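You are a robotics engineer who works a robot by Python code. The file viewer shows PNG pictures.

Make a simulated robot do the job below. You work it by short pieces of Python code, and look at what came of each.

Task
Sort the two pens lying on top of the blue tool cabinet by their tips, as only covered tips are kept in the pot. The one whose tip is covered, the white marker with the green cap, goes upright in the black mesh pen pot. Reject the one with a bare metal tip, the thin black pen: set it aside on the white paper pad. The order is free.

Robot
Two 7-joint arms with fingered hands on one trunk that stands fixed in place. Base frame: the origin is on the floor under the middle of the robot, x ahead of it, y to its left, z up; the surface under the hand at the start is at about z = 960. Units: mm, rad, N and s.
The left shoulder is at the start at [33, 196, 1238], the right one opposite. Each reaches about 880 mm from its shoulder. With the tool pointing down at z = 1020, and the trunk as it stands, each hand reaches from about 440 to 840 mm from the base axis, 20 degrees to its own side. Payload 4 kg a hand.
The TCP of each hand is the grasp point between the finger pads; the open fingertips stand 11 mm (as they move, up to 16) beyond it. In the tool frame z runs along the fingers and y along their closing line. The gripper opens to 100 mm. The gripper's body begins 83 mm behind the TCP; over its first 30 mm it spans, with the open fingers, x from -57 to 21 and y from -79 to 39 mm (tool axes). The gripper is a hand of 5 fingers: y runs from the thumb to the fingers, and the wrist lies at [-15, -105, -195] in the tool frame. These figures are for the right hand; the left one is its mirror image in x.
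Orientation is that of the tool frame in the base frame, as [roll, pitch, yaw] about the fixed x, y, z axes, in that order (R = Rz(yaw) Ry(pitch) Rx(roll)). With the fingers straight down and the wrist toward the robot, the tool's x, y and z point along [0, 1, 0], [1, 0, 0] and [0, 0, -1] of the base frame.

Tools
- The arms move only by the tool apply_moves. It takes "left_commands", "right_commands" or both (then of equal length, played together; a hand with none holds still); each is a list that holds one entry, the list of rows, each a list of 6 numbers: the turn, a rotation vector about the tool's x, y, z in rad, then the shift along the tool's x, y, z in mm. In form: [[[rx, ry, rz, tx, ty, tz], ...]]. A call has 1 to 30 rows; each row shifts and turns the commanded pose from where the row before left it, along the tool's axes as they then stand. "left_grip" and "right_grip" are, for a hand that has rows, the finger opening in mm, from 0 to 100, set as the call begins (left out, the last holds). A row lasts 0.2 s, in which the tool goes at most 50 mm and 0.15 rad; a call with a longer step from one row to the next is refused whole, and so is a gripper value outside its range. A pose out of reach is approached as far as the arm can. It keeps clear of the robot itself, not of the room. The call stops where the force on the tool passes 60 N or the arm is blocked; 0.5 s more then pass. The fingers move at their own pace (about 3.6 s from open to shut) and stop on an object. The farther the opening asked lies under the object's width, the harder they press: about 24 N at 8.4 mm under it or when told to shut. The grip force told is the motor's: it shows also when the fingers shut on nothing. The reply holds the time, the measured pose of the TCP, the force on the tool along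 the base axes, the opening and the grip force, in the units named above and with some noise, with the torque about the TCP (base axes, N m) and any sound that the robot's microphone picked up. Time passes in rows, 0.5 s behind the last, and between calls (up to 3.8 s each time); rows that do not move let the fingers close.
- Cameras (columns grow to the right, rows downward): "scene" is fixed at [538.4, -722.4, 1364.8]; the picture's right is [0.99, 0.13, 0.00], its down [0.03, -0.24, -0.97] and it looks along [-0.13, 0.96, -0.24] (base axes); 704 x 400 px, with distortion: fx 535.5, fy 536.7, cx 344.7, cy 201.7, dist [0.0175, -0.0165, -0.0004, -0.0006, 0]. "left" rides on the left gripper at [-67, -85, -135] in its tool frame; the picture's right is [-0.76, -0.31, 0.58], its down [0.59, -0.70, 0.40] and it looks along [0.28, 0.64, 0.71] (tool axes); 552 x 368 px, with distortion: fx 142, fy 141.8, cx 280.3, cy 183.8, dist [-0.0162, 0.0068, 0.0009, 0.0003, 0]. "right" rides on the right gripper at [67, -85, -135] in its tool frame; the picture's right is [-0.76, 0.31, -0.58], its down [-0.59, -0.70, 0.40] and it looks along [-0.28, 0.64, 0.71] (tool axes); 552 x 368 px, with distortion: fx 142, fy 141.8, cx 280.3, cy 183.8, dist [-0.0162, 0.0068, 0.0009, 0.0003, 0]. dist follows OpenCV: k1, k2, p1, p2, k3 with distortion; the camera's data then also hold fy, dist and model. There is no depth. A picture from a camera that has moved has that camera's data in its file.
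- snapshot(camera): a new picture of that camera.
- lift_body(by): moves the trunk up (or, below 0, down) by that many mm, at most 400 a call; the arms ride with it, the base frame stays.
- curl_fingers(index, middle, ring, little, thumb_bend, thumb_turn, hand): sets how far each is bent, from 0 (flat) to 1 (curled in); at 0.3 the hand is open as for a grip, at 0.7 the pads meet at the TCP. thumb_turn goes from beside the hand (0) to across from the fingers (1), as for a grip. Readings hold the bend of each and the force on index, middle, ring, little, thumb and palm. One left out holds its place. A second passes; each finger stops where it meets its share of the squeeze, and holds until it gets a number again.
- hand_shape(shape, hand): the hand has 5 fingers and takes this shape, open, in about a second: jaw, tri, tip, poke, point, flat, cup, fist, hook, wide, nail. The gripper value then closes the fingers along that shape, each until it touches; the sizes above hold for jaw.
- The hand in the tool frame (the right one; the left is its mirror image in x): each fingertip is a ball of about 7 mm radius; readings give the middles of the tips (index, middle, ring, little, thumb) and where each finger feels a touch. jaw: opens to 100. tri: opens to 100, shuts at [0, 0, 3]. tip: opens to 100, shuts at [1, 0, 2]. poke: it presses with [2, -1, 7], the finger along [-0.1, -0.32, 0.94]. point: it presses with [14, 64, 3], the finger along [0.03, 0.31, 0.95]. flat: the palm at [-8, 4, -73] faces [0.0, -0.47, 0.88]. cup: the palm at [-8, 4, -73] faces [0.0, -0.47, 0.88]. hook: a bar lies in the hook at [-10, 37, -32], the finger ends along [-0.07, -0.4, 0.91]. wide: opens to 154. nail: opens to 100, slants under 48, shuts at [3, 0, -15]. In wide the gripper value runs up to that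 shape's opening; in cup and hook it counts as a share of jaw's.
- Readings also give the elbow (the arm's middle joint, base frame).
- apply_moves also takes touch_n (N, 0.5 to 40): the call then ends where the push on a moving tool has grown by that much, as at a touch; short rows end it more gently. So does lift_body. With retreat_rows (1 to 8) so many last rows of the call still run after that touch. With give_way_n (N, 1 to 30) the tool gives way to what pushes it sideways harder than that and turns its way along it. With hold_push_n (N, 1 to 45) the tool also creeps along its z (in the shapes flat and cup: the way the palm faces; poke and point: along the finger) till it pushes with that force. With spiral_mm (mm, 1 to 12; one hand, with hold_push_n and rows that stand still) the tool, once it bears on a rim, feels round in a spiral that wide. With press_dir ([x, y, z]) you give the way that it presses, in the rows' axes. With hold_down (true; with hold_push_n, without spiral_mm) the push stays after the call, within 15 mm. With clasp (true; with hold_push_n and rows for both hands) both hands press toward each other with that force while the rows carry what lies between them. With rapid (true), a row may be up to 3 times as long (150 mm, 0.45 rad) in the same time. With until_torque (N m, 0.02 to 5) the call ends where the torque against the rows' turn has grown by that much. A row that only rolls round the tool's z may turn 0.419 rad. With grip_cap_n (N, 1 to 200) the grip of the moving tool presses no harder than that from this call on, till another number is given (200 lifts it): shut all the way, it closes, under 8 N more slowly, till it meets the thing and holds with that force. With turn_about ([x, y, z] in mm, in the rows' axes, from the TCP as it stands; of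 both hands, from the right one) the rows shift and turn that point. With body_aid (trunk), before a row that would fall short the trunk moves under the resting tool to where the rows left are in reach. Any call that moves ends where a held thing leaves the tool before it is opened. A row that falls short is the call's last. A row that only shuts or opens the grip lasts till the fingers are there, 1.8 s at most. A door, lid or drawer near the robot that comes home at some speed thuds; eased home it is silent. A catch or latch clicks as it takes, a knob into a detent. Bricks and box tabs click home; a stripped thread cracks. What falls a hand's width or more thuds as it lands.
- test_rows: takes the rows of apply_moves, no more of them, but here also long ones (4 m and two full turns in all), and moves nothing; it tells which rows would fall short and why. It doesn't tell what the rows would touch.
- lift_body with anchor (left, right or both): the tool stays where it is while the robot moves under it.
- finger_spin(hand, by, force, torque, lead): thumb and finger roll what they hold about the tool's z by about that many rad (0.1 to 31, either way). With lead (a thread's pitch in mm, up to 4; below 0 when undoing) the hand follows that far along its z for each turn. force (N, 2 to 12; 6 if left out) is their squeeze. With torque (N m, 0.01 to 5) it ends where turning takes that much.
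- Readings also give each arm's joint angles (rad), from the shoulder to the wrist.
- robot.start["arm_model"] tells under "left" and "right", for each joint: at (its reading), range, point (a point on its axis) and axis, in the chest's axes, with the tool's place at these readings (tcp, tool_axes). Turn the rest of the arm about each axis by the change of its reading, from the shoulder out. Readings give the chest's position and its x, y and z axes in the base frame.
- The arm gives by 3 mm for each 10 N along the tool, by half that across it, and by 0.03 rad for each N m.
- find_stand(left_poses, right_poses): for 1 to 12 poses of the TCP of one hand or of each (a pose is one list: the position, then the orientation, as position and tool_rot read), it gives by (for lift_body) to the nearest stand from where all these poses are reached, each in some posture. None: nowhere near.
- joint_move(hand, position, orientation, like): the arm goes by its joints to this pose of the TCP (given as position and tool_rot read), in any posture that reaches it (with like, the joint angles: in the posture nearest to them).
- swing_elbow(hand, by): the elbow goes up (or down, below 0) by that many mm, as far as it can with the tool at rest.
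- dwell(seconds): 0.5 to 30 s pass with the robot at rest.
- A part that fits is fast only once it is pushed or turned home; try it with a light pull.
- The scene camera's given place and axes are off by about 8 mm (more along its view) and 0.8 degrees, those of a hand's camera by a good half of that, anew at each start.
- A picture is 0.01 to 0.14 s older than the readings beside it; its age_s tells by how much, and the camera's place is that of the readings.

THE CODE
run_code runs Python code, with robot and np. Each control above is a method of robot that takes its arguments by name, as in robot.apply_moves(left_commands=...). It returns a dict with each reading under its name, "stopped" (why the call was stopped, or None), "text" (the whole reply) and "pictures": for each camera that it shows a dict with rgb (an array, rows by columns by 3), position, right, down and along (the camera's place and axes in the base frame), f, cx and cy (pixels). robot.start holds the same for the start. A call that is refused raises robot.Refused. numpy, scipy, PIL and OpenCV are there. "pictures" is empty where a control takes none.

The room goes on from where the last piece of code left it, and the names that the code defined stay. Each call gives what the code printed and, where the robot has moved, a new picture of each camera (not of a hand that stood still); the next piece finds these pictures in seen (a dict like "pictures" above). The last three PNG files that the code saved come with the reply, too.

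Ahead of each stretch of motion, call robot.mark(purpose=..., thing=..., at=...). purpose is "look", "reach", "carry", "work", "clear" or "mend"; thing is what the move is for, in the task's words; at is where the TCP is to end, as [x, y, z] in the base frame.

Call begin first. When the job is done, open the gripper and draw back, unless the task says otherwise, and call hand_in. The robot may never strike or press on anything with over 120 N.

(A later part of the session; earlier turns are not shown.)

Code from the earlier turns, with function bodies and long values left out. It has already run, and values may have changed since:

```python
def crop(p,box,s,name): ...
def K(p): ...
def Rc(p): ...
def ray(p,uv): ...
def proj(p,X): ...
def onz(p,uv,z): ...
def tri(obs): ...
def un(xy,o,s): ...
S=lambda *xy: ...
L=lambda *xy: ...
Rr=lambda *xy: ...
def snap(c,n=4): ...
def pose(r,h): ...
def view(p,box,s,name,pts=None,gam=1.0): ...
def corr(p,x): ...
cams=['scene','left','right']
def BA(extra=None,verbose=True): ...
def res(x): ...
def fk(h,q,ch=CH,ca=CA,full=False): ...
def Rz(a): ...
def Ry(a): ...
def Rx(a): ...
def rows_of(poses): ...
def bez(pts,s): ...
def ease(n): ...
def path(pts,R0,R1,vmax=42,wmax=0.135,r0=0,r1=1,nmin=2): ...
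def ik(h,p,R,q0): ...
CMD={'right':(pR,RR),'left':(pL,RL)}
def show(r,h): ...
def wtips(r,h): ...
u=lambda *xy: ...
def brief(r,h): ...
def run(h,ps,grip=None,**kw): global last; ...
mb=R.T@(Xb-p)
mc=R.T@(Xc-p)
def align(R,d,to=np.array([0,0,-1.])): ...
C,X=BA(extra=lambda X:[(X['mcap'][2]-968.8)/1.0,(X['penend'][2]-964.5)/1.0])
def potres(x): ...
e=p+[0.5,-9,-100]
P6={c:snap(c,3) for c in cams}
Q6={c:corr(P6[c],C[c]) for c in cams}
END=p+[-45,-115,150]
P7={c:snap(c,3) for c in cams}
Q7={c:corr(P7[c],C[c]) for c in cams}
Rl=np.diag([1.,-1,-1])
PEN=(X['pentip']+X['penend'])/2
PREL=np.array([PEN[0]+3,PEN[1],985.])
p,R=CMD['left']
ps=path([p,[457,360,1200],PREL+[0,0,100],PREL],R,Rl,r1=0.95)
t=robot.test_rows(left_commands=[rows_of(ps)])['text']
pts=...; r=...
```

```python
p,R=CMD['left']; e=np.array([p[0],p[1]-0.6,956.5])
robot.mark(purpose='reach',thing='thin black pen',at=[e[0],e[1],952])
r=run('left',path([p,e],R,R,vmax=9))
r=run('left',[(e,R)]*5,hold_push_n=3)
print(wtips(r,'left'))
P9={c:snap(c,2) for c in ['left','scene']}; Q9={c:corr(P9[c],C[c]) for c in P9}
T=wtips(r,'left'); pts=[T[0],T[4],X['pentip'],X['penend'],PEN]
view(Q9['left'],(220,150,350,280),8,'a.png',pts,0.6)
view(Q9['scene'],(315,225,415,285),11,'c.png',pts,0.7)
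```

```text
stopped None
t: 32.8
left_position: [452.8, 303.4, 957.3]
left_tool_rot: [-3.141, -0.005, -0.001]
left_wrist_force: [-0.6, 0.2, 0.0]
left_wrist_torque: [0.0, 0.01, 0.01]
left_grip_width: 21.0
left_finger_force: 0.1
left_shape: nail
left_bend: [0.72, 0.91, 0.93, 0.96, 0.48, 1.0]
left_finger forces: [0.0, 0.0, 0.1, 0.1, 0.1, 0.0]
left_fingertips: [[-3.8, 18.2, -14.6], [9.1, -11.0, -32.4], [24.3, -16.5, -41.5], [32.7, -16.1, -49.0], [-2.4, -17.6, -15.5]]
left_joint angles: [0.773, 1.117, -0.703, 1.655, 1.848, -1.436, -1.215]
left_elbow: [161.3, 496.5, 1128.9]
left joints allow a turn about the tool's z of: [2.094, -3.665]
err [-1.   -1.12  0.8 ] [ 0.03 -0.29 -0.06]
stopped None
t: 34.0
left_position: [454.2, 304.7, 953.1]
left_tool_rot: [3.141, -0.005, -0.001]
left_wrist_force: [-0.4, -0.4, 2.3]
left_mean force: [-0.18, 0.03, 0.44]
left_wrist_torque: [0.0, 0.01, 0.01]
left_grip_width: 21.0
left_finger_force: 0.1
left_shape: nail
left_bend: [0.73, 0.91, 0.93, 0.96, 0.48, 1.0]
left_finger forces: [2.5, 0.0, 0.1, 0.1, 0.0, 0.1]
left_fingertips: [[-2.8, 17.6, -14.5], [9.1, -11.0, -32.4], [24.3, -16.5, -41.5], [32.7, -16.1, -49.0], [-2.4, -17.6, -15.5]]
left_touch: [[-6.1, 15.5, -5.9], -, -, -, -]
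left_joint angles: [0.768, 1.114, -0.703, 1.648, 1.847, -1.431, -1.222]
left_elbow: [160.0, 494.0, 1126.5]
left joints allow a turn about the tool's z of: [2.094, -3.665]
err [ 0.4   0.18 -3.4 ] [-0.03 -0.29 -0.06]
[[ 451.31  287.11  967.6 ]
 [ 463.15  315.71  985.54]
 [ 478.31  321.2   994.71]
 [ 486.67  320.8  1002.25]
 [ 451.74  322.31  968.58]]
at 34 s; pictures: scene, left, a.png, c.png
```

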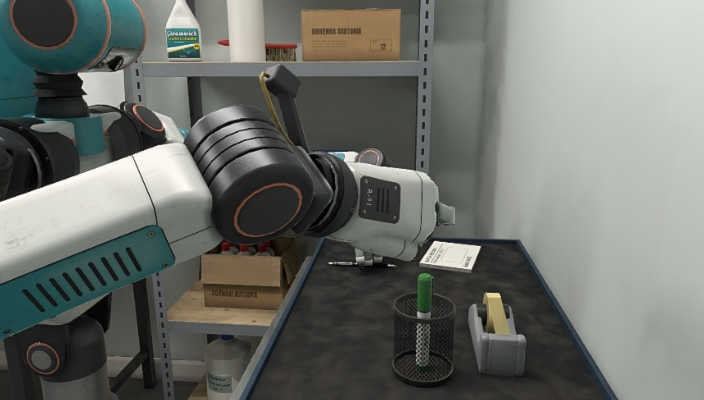

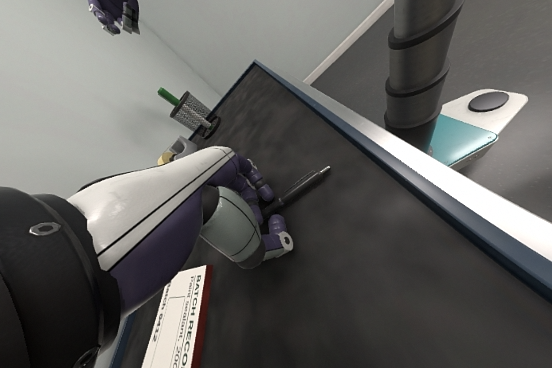

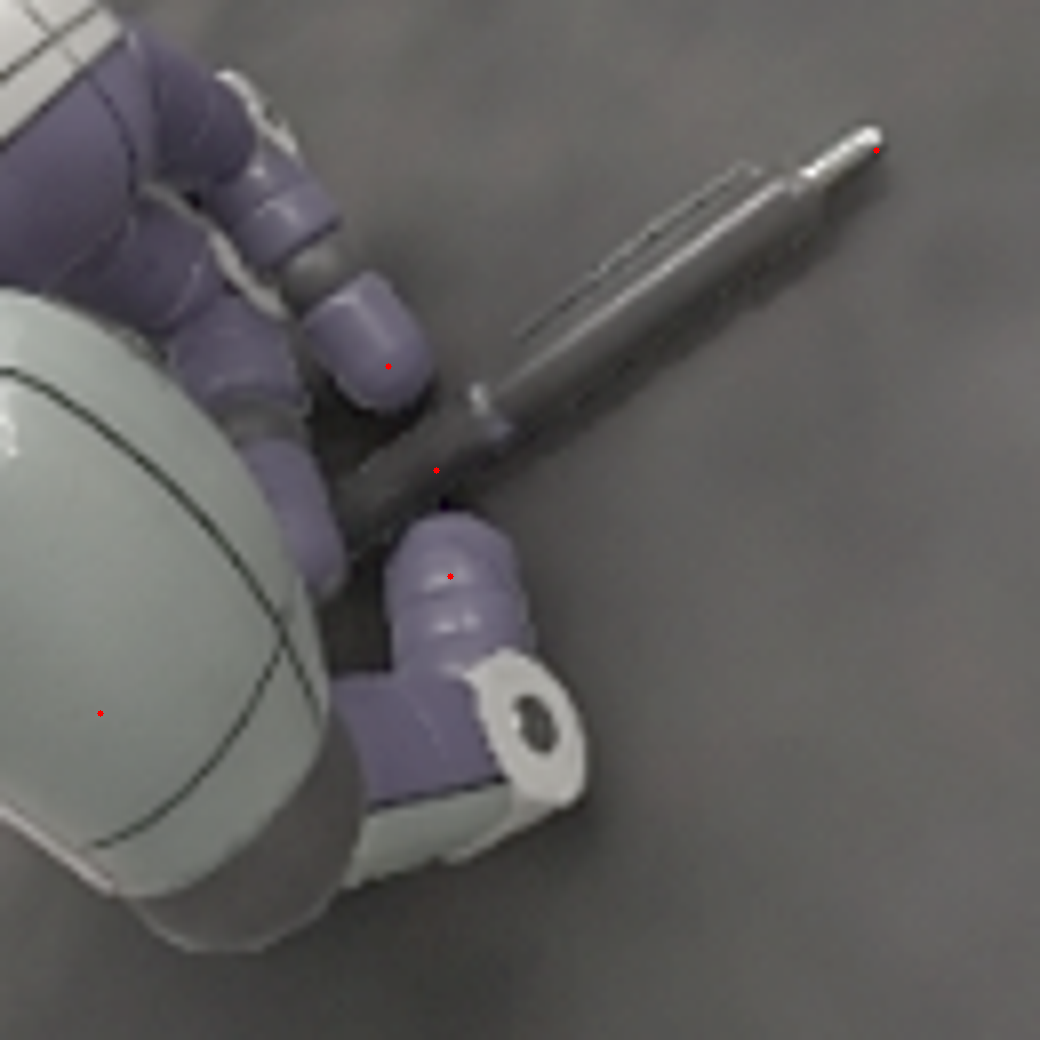

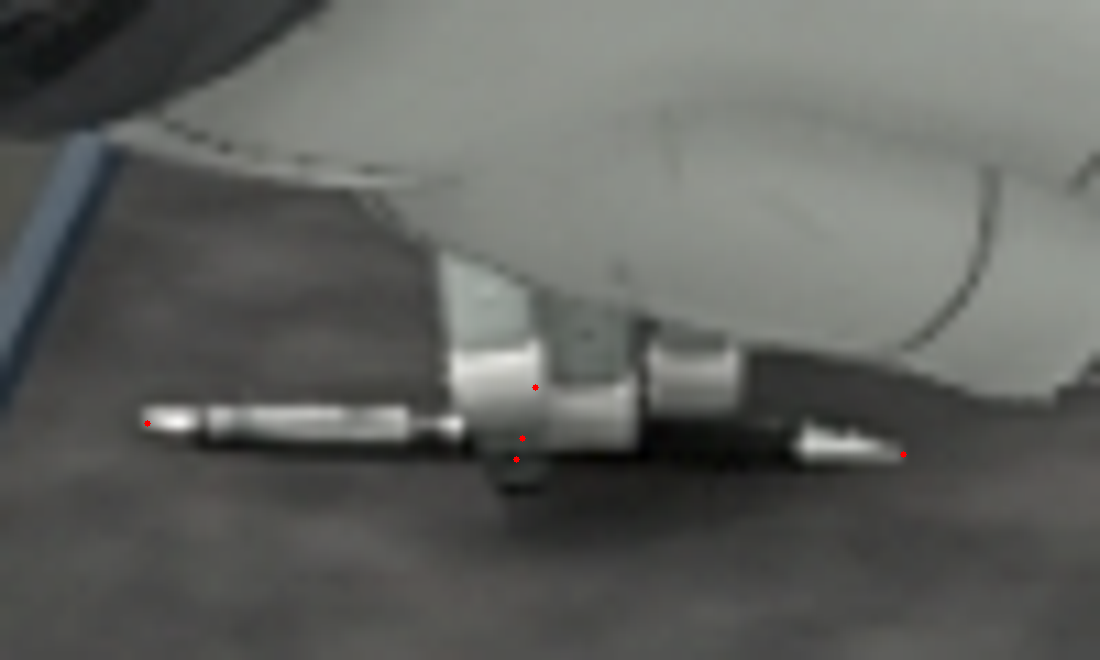

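```python
r=run('left',[(e,R)]*10,grip=0,grip_cap_n=5,hold_push_n=3); r10=r
P10={c:snap(c,2) for c in ['left','scene']}; Q10={c:corr(P10[c],C[c]) for c in P10}
T=wtips(r,'left'); pts=[T[0],T[4],X['pentip'],X['penend'],PEN]; print(T)
view(Q10['left'],(220,150,350,280),8,'a.png',pts,0.6)
view(Q10['scene'],(315,225,415,285),11,'c.png',pts,0.7)
```

```text
stopped None
t: 36.7
left_position: [453.5, 304.4, 951.9]
left_tool_rot: [-3.141, -0.005, -0.001]
left_wrist_force: [-1.3, 0.6, 4.2]
left_mean force: [-0.04, 0.16, 2.88]
left_wrist_torque: [-0.01, 0.01, -0.02]
left_grip_width: 3.8
left_finger_force: 5.3
left_shape: nail
left_bend: [0.77, 1.0, 1.0, 1.0, 0.47, 1.0]
left_finger forces: [6.5, 0.0, 0.0, 0.0, 6.3, 0.0]
left_fingertips: [[-5.0, 8.6, -15.6], [7.9, -16.1, -46.3], [23.3, -19.9, -53.4], [31.3, -17.2, -61.0], [-2.8, -11.3, -16.3]]
left_touch: [[-5.2, 5.0, -12.9], -, -, -, [-2.4, -5.3, -14.4]]
left_joint angles: [0.766, 1.114, -0.703, 1.648, 1.843, -1.431, -1.222]
left_elbow: [160.0, 494.0, 1126.5]
left joints allow a turn about the tool's z of: [2.094, -3.665]
err [-0.3  -0.12 -4.6 ] [ 0.03 -0.29 -0.06]
[[ 448.41  295.8   967.47]
 [ 461.18  320.46  998.25]
 [ 476.55  324.25 1005.43]
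 [ 484.51  321.53 1013.07]
 [ 450.63  315.69  968.19]]
at 37 s; pictures: scene, left, a.png, c.png
```

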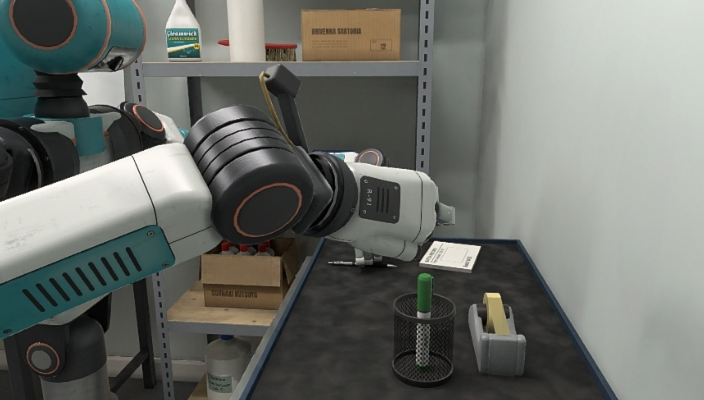

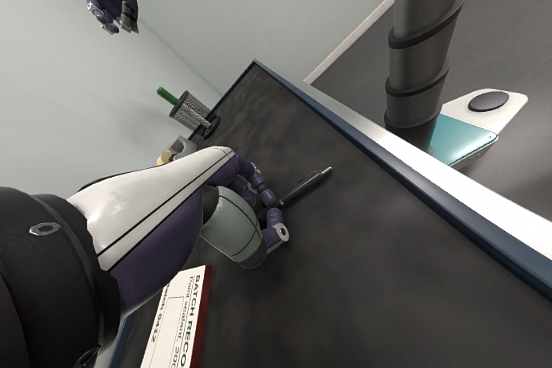

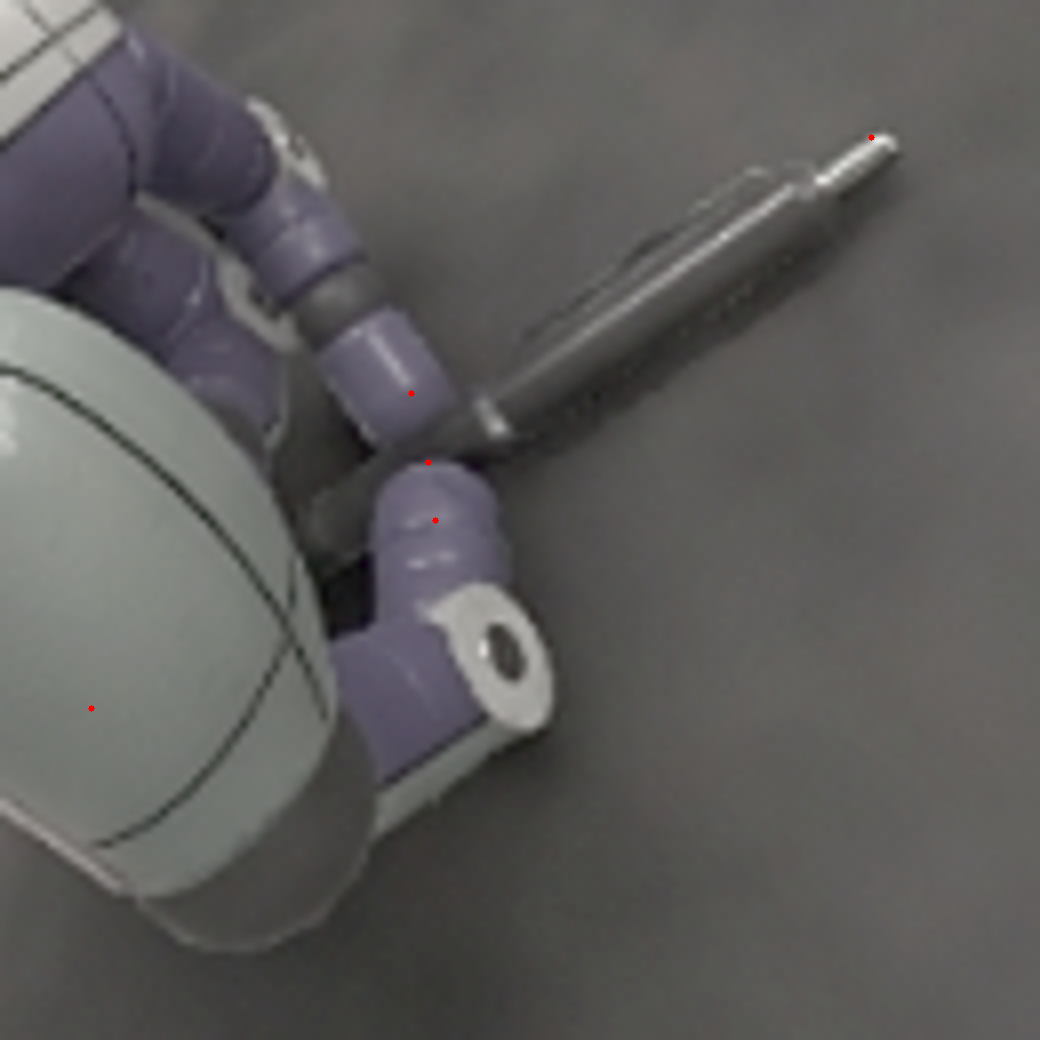

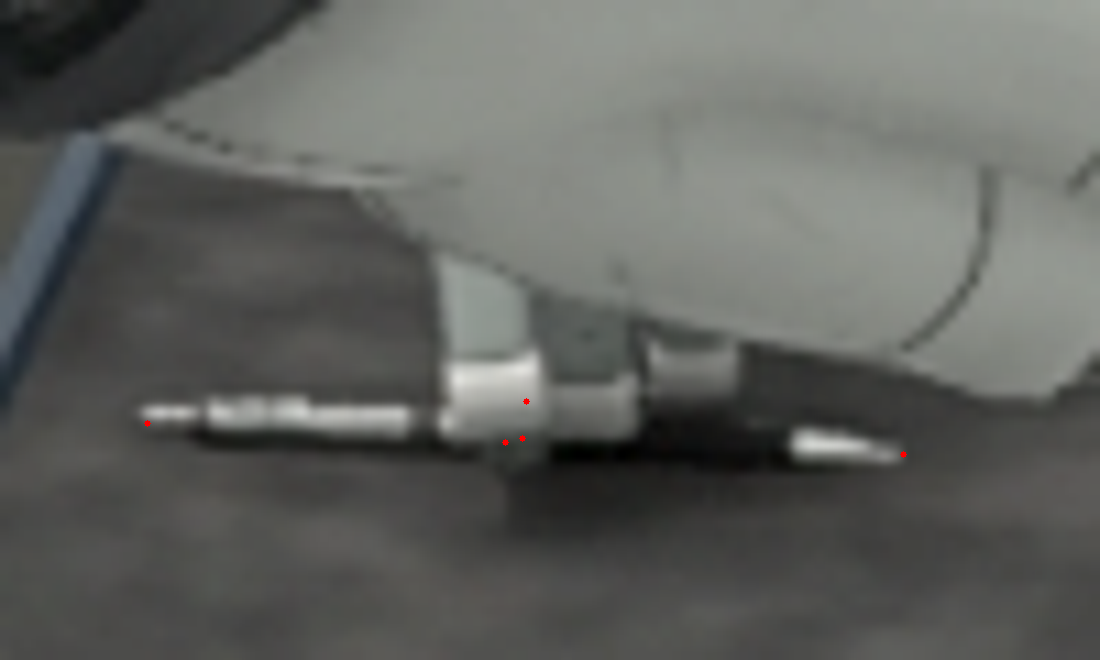

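```python
PADC=np.mean([X['pad'+k] for k in 'ABCD'],0); print(PADC)
robot.mark(purpose='carry',thing='thin black pen',at=[PADC[0]+2,PADC[1]+2,962])
p=np.array([e[0],e[1],951.3])
r=run('left',[(p+[0,0,z],R) for z in [0,5,13,21,29,37,43]]); r11=r
P11={c:snap(c,2) for c in cams}; Q11={c:corr(P11[c],C[c]) for c in P11}
d=np.array(r['left_position'])-r10['left_position']
T=wtips(r,'left'); pts=[T[0],T[4],X['pentip']+d,X['penend']+d,PEN+d]; print(T)
view(Q11['left'],(220,150,350,280),8,'a.png',pts,0.6)
view(Q11['scene'],(315,225,415,285),11,'c.png',pts,0.7)
view(Q11['right'],(150,190,250,290),10,'b.png',pts,0.7)
```

```text
[637.58 376.74 969.64]
stopped None
t: 38.3
left_position: [453.7, 304.5, 995.2]
left_tool_rot: [-3.141, -0.005, -0.001]
left_wrist_force: [0.2, 0.2, -1.0]
left_wrist_torque: [-0.02, 0.02, 0.01]
left_grip_width: 3.7
left_finger_force: 5.0
left_shape: nail
left_bend: [0.77, 1.0, 1.0, 1.0, 0.47, 1.0]
left_finger forces: [4.2, 0.0, 0.1, 0.0, 4.3, 0.0]
left_fingertips: [[-4.1, 8.5, -16.6], [7.9, -16.1, -46.3], [23.3, -19.9, -53.4], [31.3, -17.2, -61.0], [-3.9, -11.2, -15.5]]
left_touch: [[-3.6, 4.1, -13.5], -, -, -, [-2.4, -4.9, -14.3]]
left_joint angles: [0.831, 1.126, -0.674, 1.676, 1.873, -1.501, -1.157]
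left_elbow: [164.3, 500.0, 1138.8]
left joints allow a turn about the tool's z of: [2.094, -3.665]
err [-0.1  -0.02  0.9 ] [ 0.03 -0.29 -0.06]
[[ 449.51  295.99 1011.77]
 [ 461.38  320.56 1041.55]
 [ 476.75  324.35 1048.73]
 [ 484.71  321.63 1056.37]
 [ 449.73  315.69 1010.69]]
at 38 s; pictures: scene, left, a.png, c.png, b.png
```

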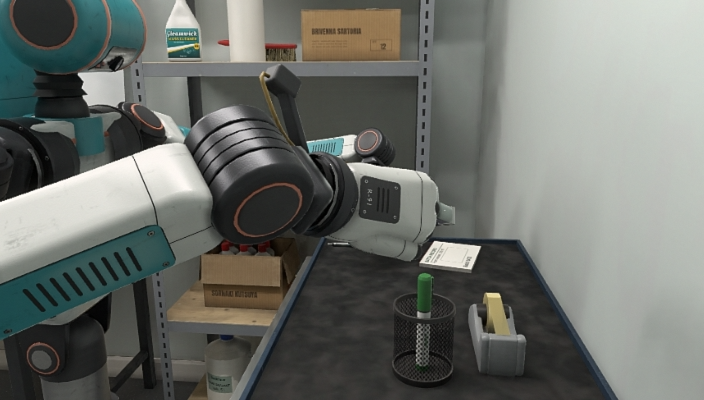

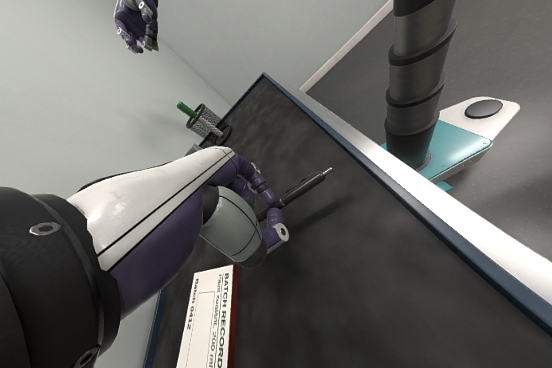

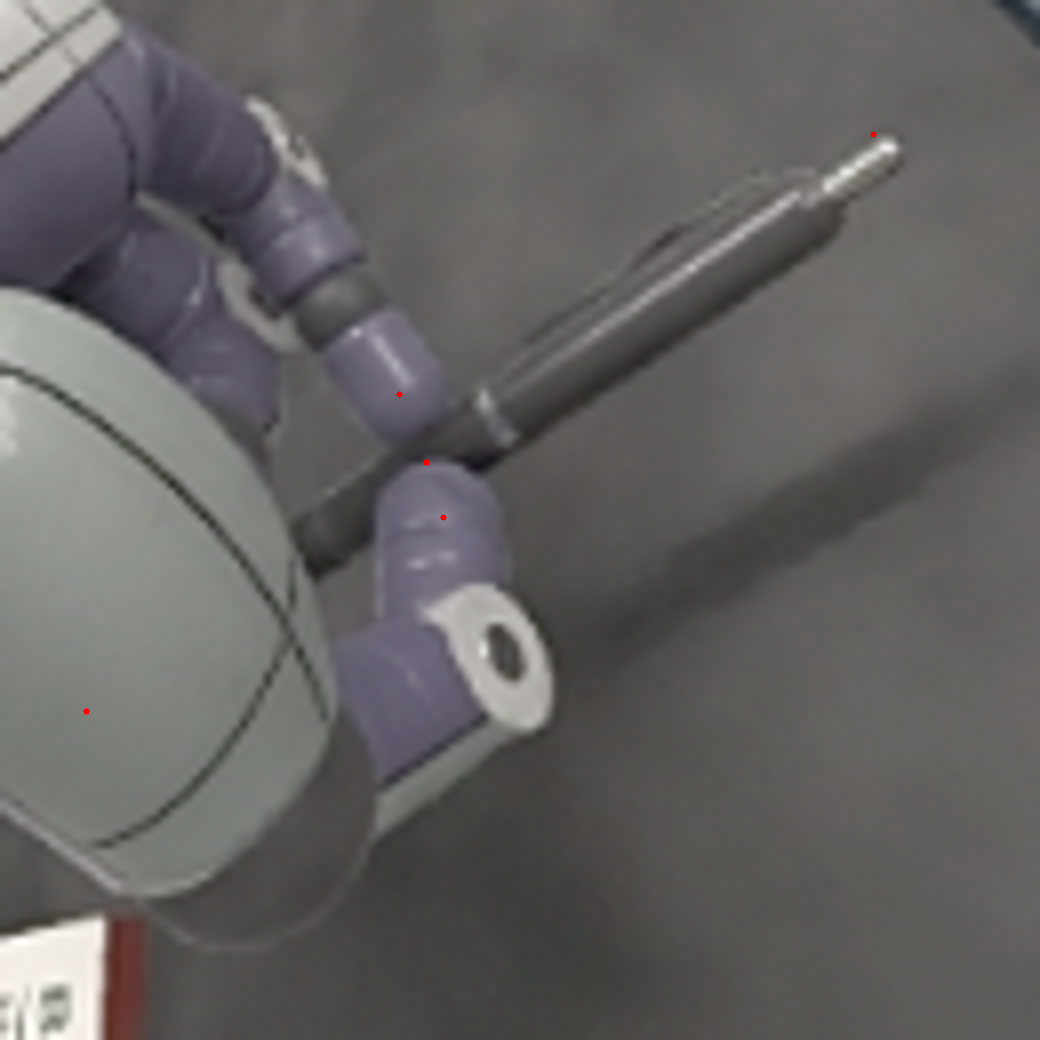

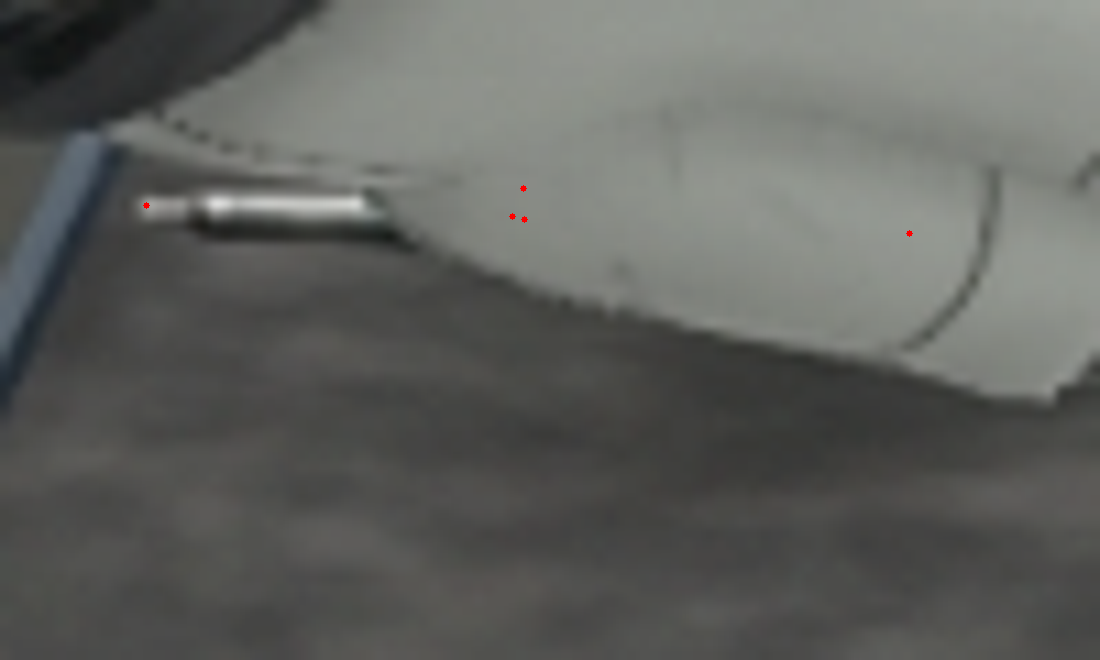

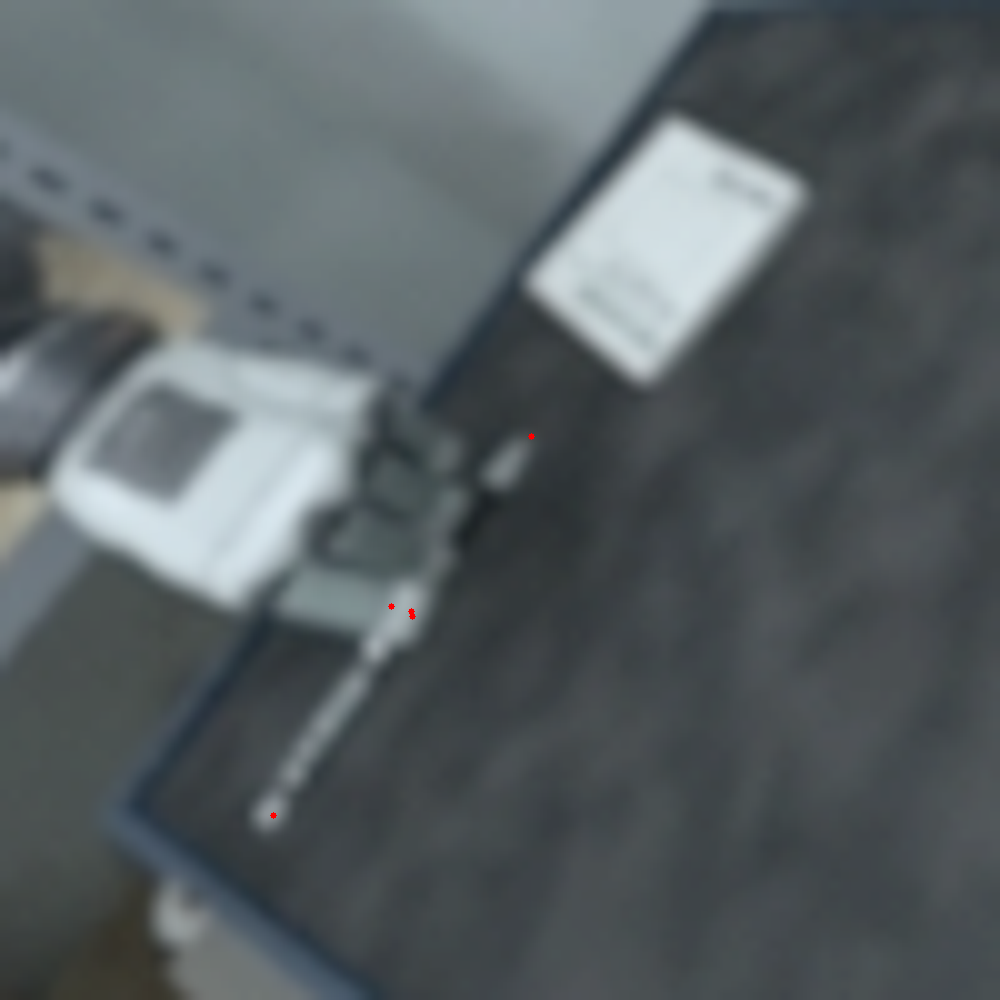

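```python
p,R=CMD['left']; R2=Rz(48)@Rl
e=PADC-R2@np.array([-3.5,-1,0]); e[2]=970
ps=path([p,p+[50,20,8],e+[-15,-6,45],e],R,R2,vmax=28,wmax=0.09); print(len(ps))
t=robot.test_rows(left_commands=[rows_of(ps)])['text']; print(t)
if t.startswith('every'):
    robot.mark(purpose='carry',thing='thin black pen',at=[e[0],e[1],962])
    r=run('left',ps)
    if not r['stopped'] and r['left_finger forces'][0]>2:
        r=run('left',[(e+[0,0,-1.3*i],R2) for i in range(10)],touch_n=1.5)
    r12=r
    P12={c:snap(c,2) for c in cams}; Q12={c:corr(P12[c],C[c]) for c in P12}
    view(Q12['left'],(200,120,400,320),5,'a.png',None,0.9)
    view(Q12['scene'],(400,220,500,285),11,'c.png',None,0.9)
```

```text
13
every row is in reach
left fingertips at the last pose, as now bent (base frame): [[644.0, 369.0, 986.0], [634.0, 395.0, 1016.0], [641.0, 408.0, 1023.0], [649.0, 413.0, 1031.0], [630.0, 383.0, 985.0]]
stopped None
t: 41.1
left_position: [640.3, 377.6, 970.8]
left_tool_rot: [-3.138, 0.003, 0.832]
left_wrist_force: [0.5, -0.4, -0.3]
left_wrist_torque: [-0.01, -0.01, -0.01]
left_grip_width: 3.7
left_finger_force: 5.0
left_shape: nail
left_bend: [0.77, 1.0, 1.0, 1.0, 0.47, 1.0]
left_finger forces: [4.2, 0.0, 0.0, 0.0, 4.5, 0.1]
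left_fingertips: [[-4.1, 8.5, -16.6], [7.9, -16.1, -46.3], [23.3, -19.9, -53.4], [31.3, -17.2, -61.0], [-3.9, -11.2, -15.5]]
left_touch: [[-4.0, 3.8, -13.9], -, -, -, [-3.2, -5.1, -14.8]]
left_joint angles: [1.089, 0.834, -0.759, 1.023, 1.501, -1.237, -0.771]
left_elbow: [257.0, 437.6, 1132.2]
left joints allow a turn about the tool's z of: [0.524, -2.793]
err [-0.36 -1.07  0.8 ] [ 0.01  0.27 -0.33]
stopped stopped in row 9 (left hand): the force on the tool changed by as much as was asked; the commanded pose now lies on the row's line, as far along as the tool got
t: 43.4
left_position: [640.4, 379.2, 962.2]
left_tool_rot: [3.141, 0.0, 0.84]
left_wrist_force: [0.4, -0.4, 0.4]
left_wrist_torque: [0.01, 0.01, 0.0]
left_grip_width: 3.7
left_finger_force: 5.2
left_shape: nail
left_bend: [0.77, 1.0, 1.0, 1.0, 0.47, 1.0]
left_finger forces: [5.0, 0.0, 0.0, 0.0, 5.0, 0.0]
left_fingertips: [[-4.1, 8.5, -16.6], [7.9, -16.1, -46.3], [22.9, -20.1, -53.4], [31.3, -17.2, -61.0], [-1.8, -10.0, -16.1]]
left_touch: [[-3.6, 4.0, -14.0], -, -, -, [-1.9, -5.4, -13.7]]
left_joint angles: [1.077, 0.829, -0.757, 1.016, 1.497, -1.223, -0.775]
left_elbow: [253.5, 433.0, 1131.7]
left joints allow a turn about the tool's z of: [0.524, -2.793]
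stopped in row 9 (left hand): the force on the tool changed by as much as was asked; the commanded pose now lies on the row's line, as far along as the tool got
err [-0.26  0.53  3.9 ] [-0.02 -0.03  0.13]
at 43 s; pictures: scene, left, a.png, c.png
```

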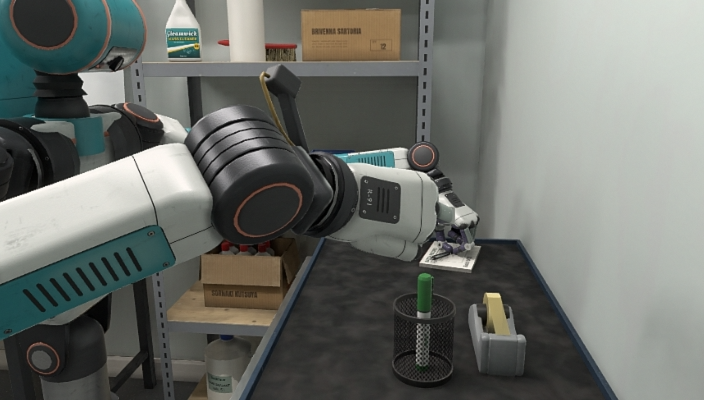

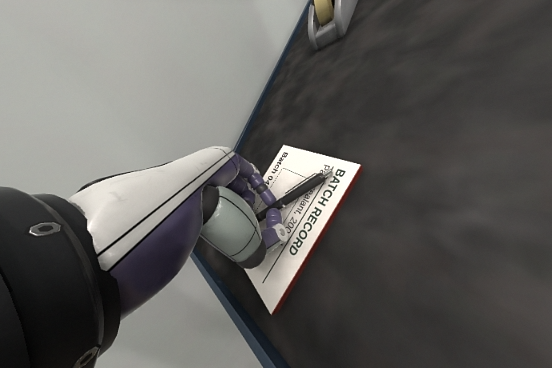

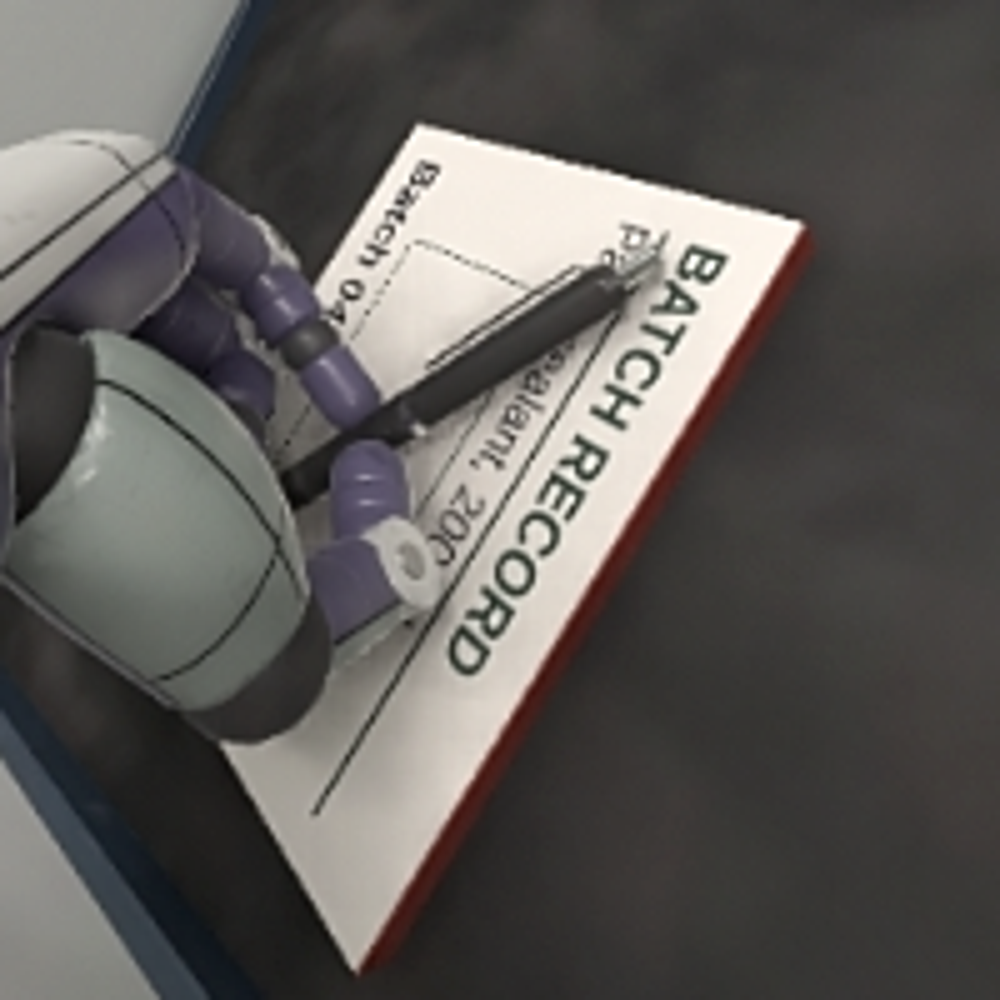

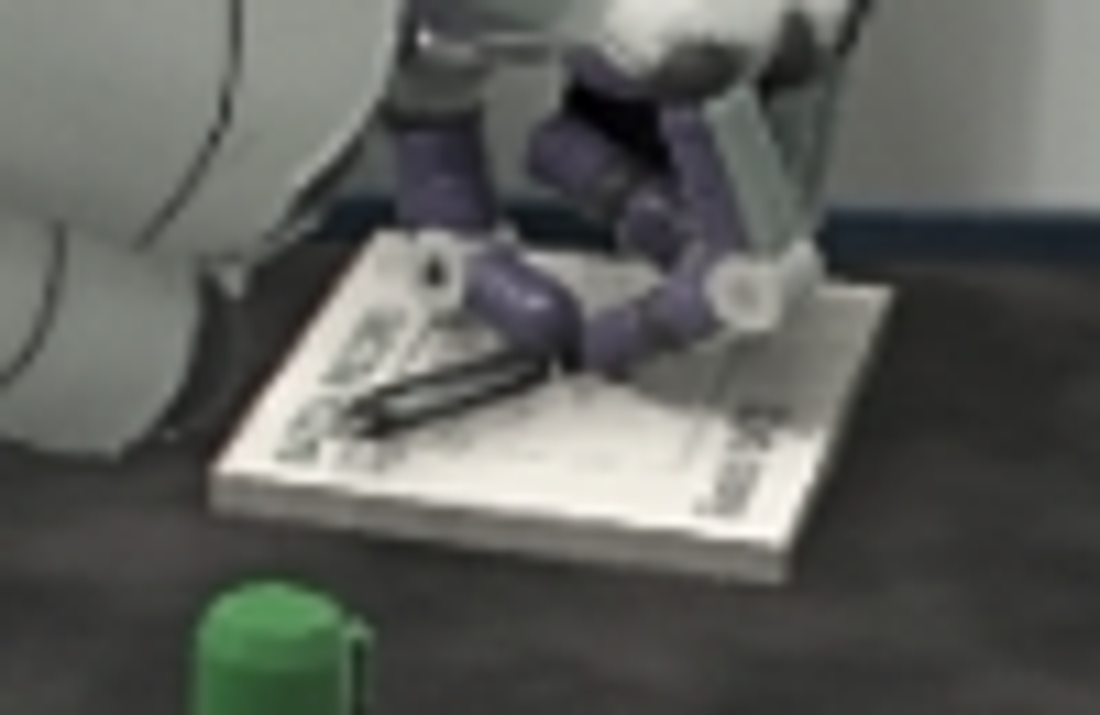

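```python
p,R=CMD['left']; END=p+[-70,15,170]
robot.mark(purpose='clear',thing='thin black pen',at=END.tolist())
p1=p+[0,0,0.7]
r=run('left',[(p,R),(p1,R),(p1,R),(p1,R)],grip=22)
if r['left_grip_width']>17:
    ps=path([p1,p1+[0,0,50],p1+[-10,2,120],END],R,R,vmax=30); print(len(ps))
    r=run('left',ps,grip=45,grip_cap_n=200)
P13={c:snap(c,3) for c in cams}; Q13={c:corr(P13[c],C[c]) for c in P13}
view(Q13['left'],(230,180,390,320),7,'a.png',None,0.9)
view(Q13['scene'],(380,225,540,400),6,'c.png',None,0.8)
view(Q13['right'],(185,180,305,270),9,'b.png',None,0.8)
```

```text
stopped None
t: 45.5
left_position: [640.0, 378.6, 964.5]
left_tool_rot: [3.139, 0.0, 0.839]
left_wrist_force: [0.6, -0.8, 3.8]
left_mean force: [-0.17, 0.75, 3.44]
left_wrist_torque: [-0.04, -0.01, 0.02]
left_grip_width: 24.8
left_finger_force: 0.1
left_shape: nail
left_bend: [0.71, 0.91, 0.94, 0.96, 0.48, 1.0]
left_finger forces: [3.9, 0.1, 0.1, 0.0, 0.0, 0.0]
left_fingertips: [[-1.9, 20.0, -13.0], [8.4, -12.3, -31.9], [23.8, -16.7, -40.8], [33.4, -15.9, -50.5], [-1.6, -20.4, -14.7]]
left_touch: [[-5.6, 19.9, -4.6], -, -, -, -]
left_joint angles: [1.075, 0.833, -0.754, 1.021, 1.499, -1.222, -0.773]
left_elbow: [256.3, 435.2, 1131.2]
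left joints allow a turn about the tool's z of: [0.524, -2.793]
err [-0.4 -0.6  1.6] [-0.08 -0.09 -0.06]
11
stopped None
t: 47.9
left_position: [571.1, 391.9, 1132.5]
left_tool_rot: [-3.14, -0.001, 0.843]
left_wrist_force: [-0.8, 0.8, -0.4]
left_wrist_torque: [0.02, -0.01, 0.01]
left_grip_width: 45.7
left_finger_force: 0.1
left_shape: nail
left_bend: [0.6, 0.91, 0.94, 0.96, 0.42, 1.0]
left_finger forces: [0.1, 0.0, 0.1, 0.0, 0.0, 0.0]
left_fingertips: [[-0.9, 29.1, -14.1], [8.4, -12.3, -31.9], [23.8, -16.7, -40.8], [33.0, -16.1, -49.0], [-0.6, -29.5, -13.3]]
left_joint angles: [1.227, 1.051, -0.684, 1.356, 1.58, -1.496, -0.52]
left_elbow: [214.4, 482.8, 1189.1]
left joints allow a turn about the tool's z of: [1.047, -3.316]
err [ 0.7 -2.3  0.3] [0.13 0.06 0.17]
at 48 s; pictures: scene, left, a.png, c.png, b.png
```

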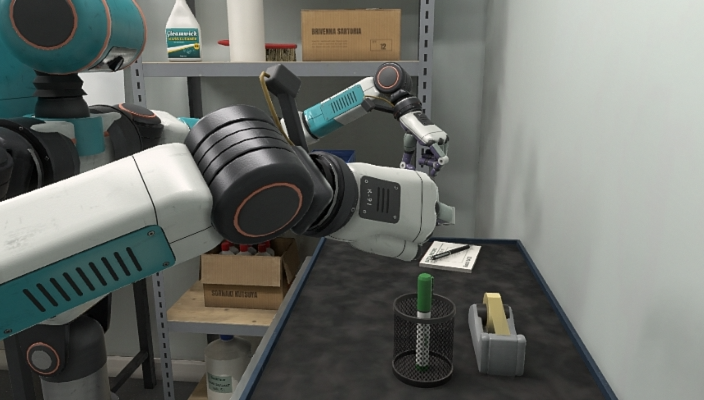

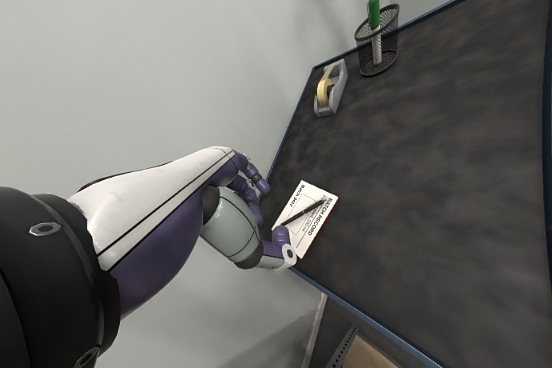

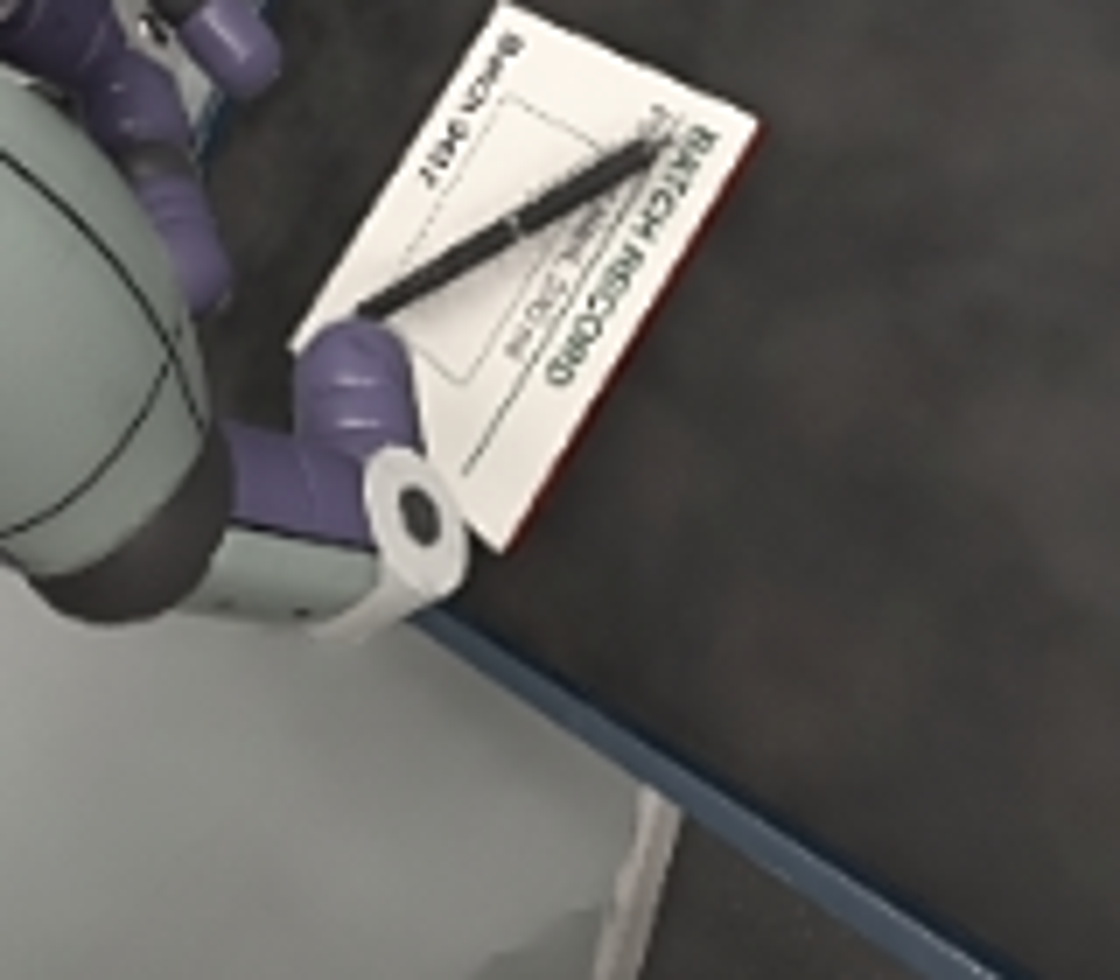

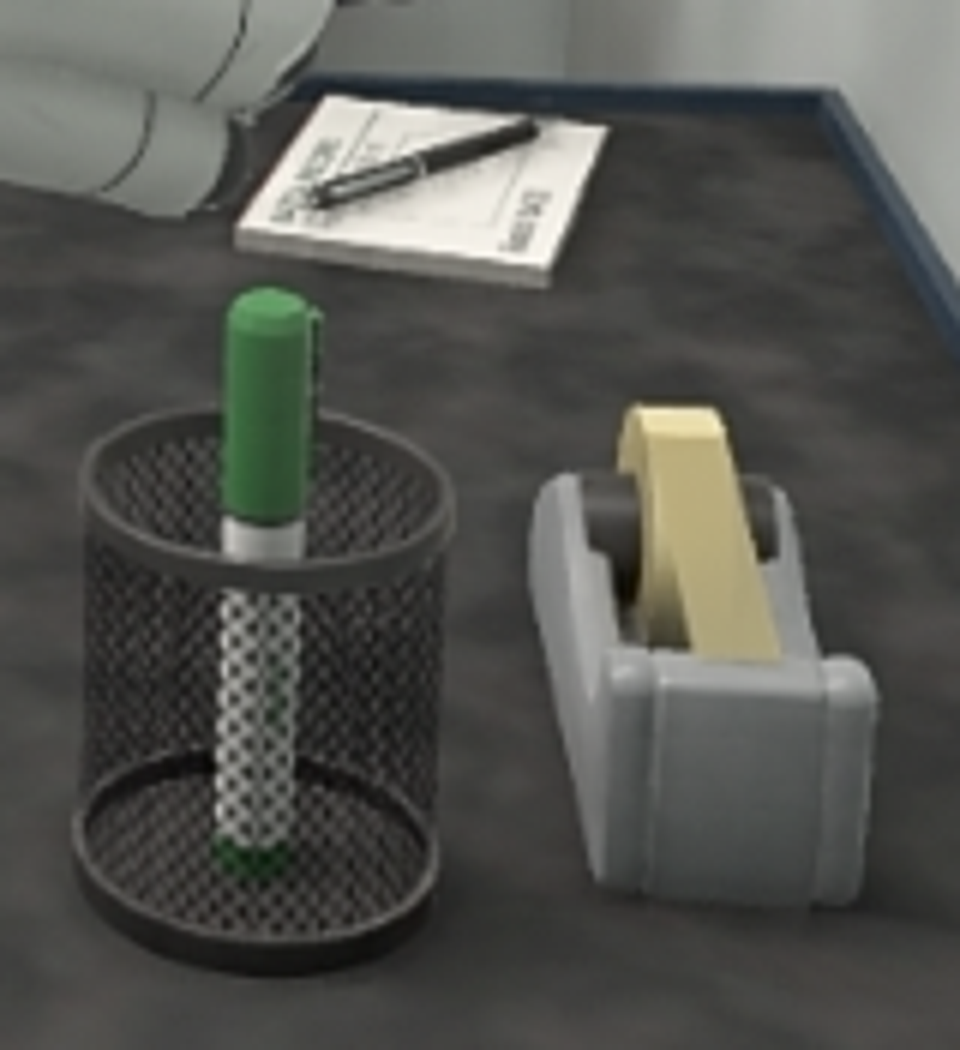

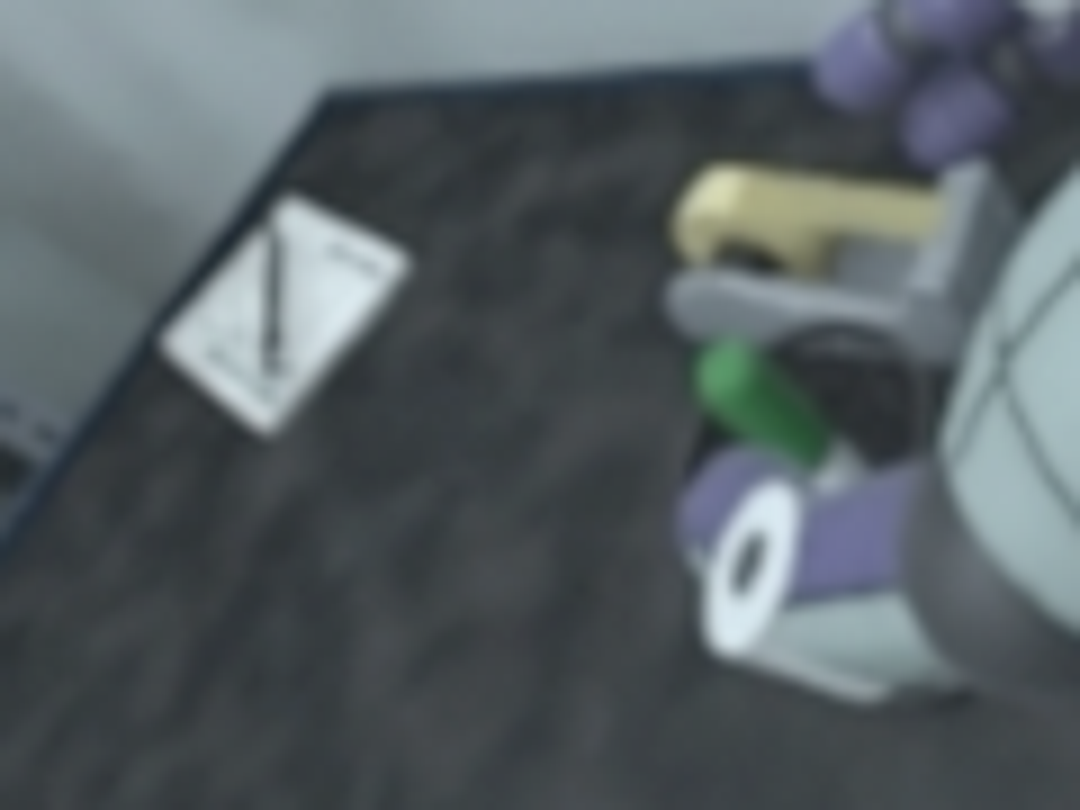

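Request:
hand_in()

```text
Handed in.
```

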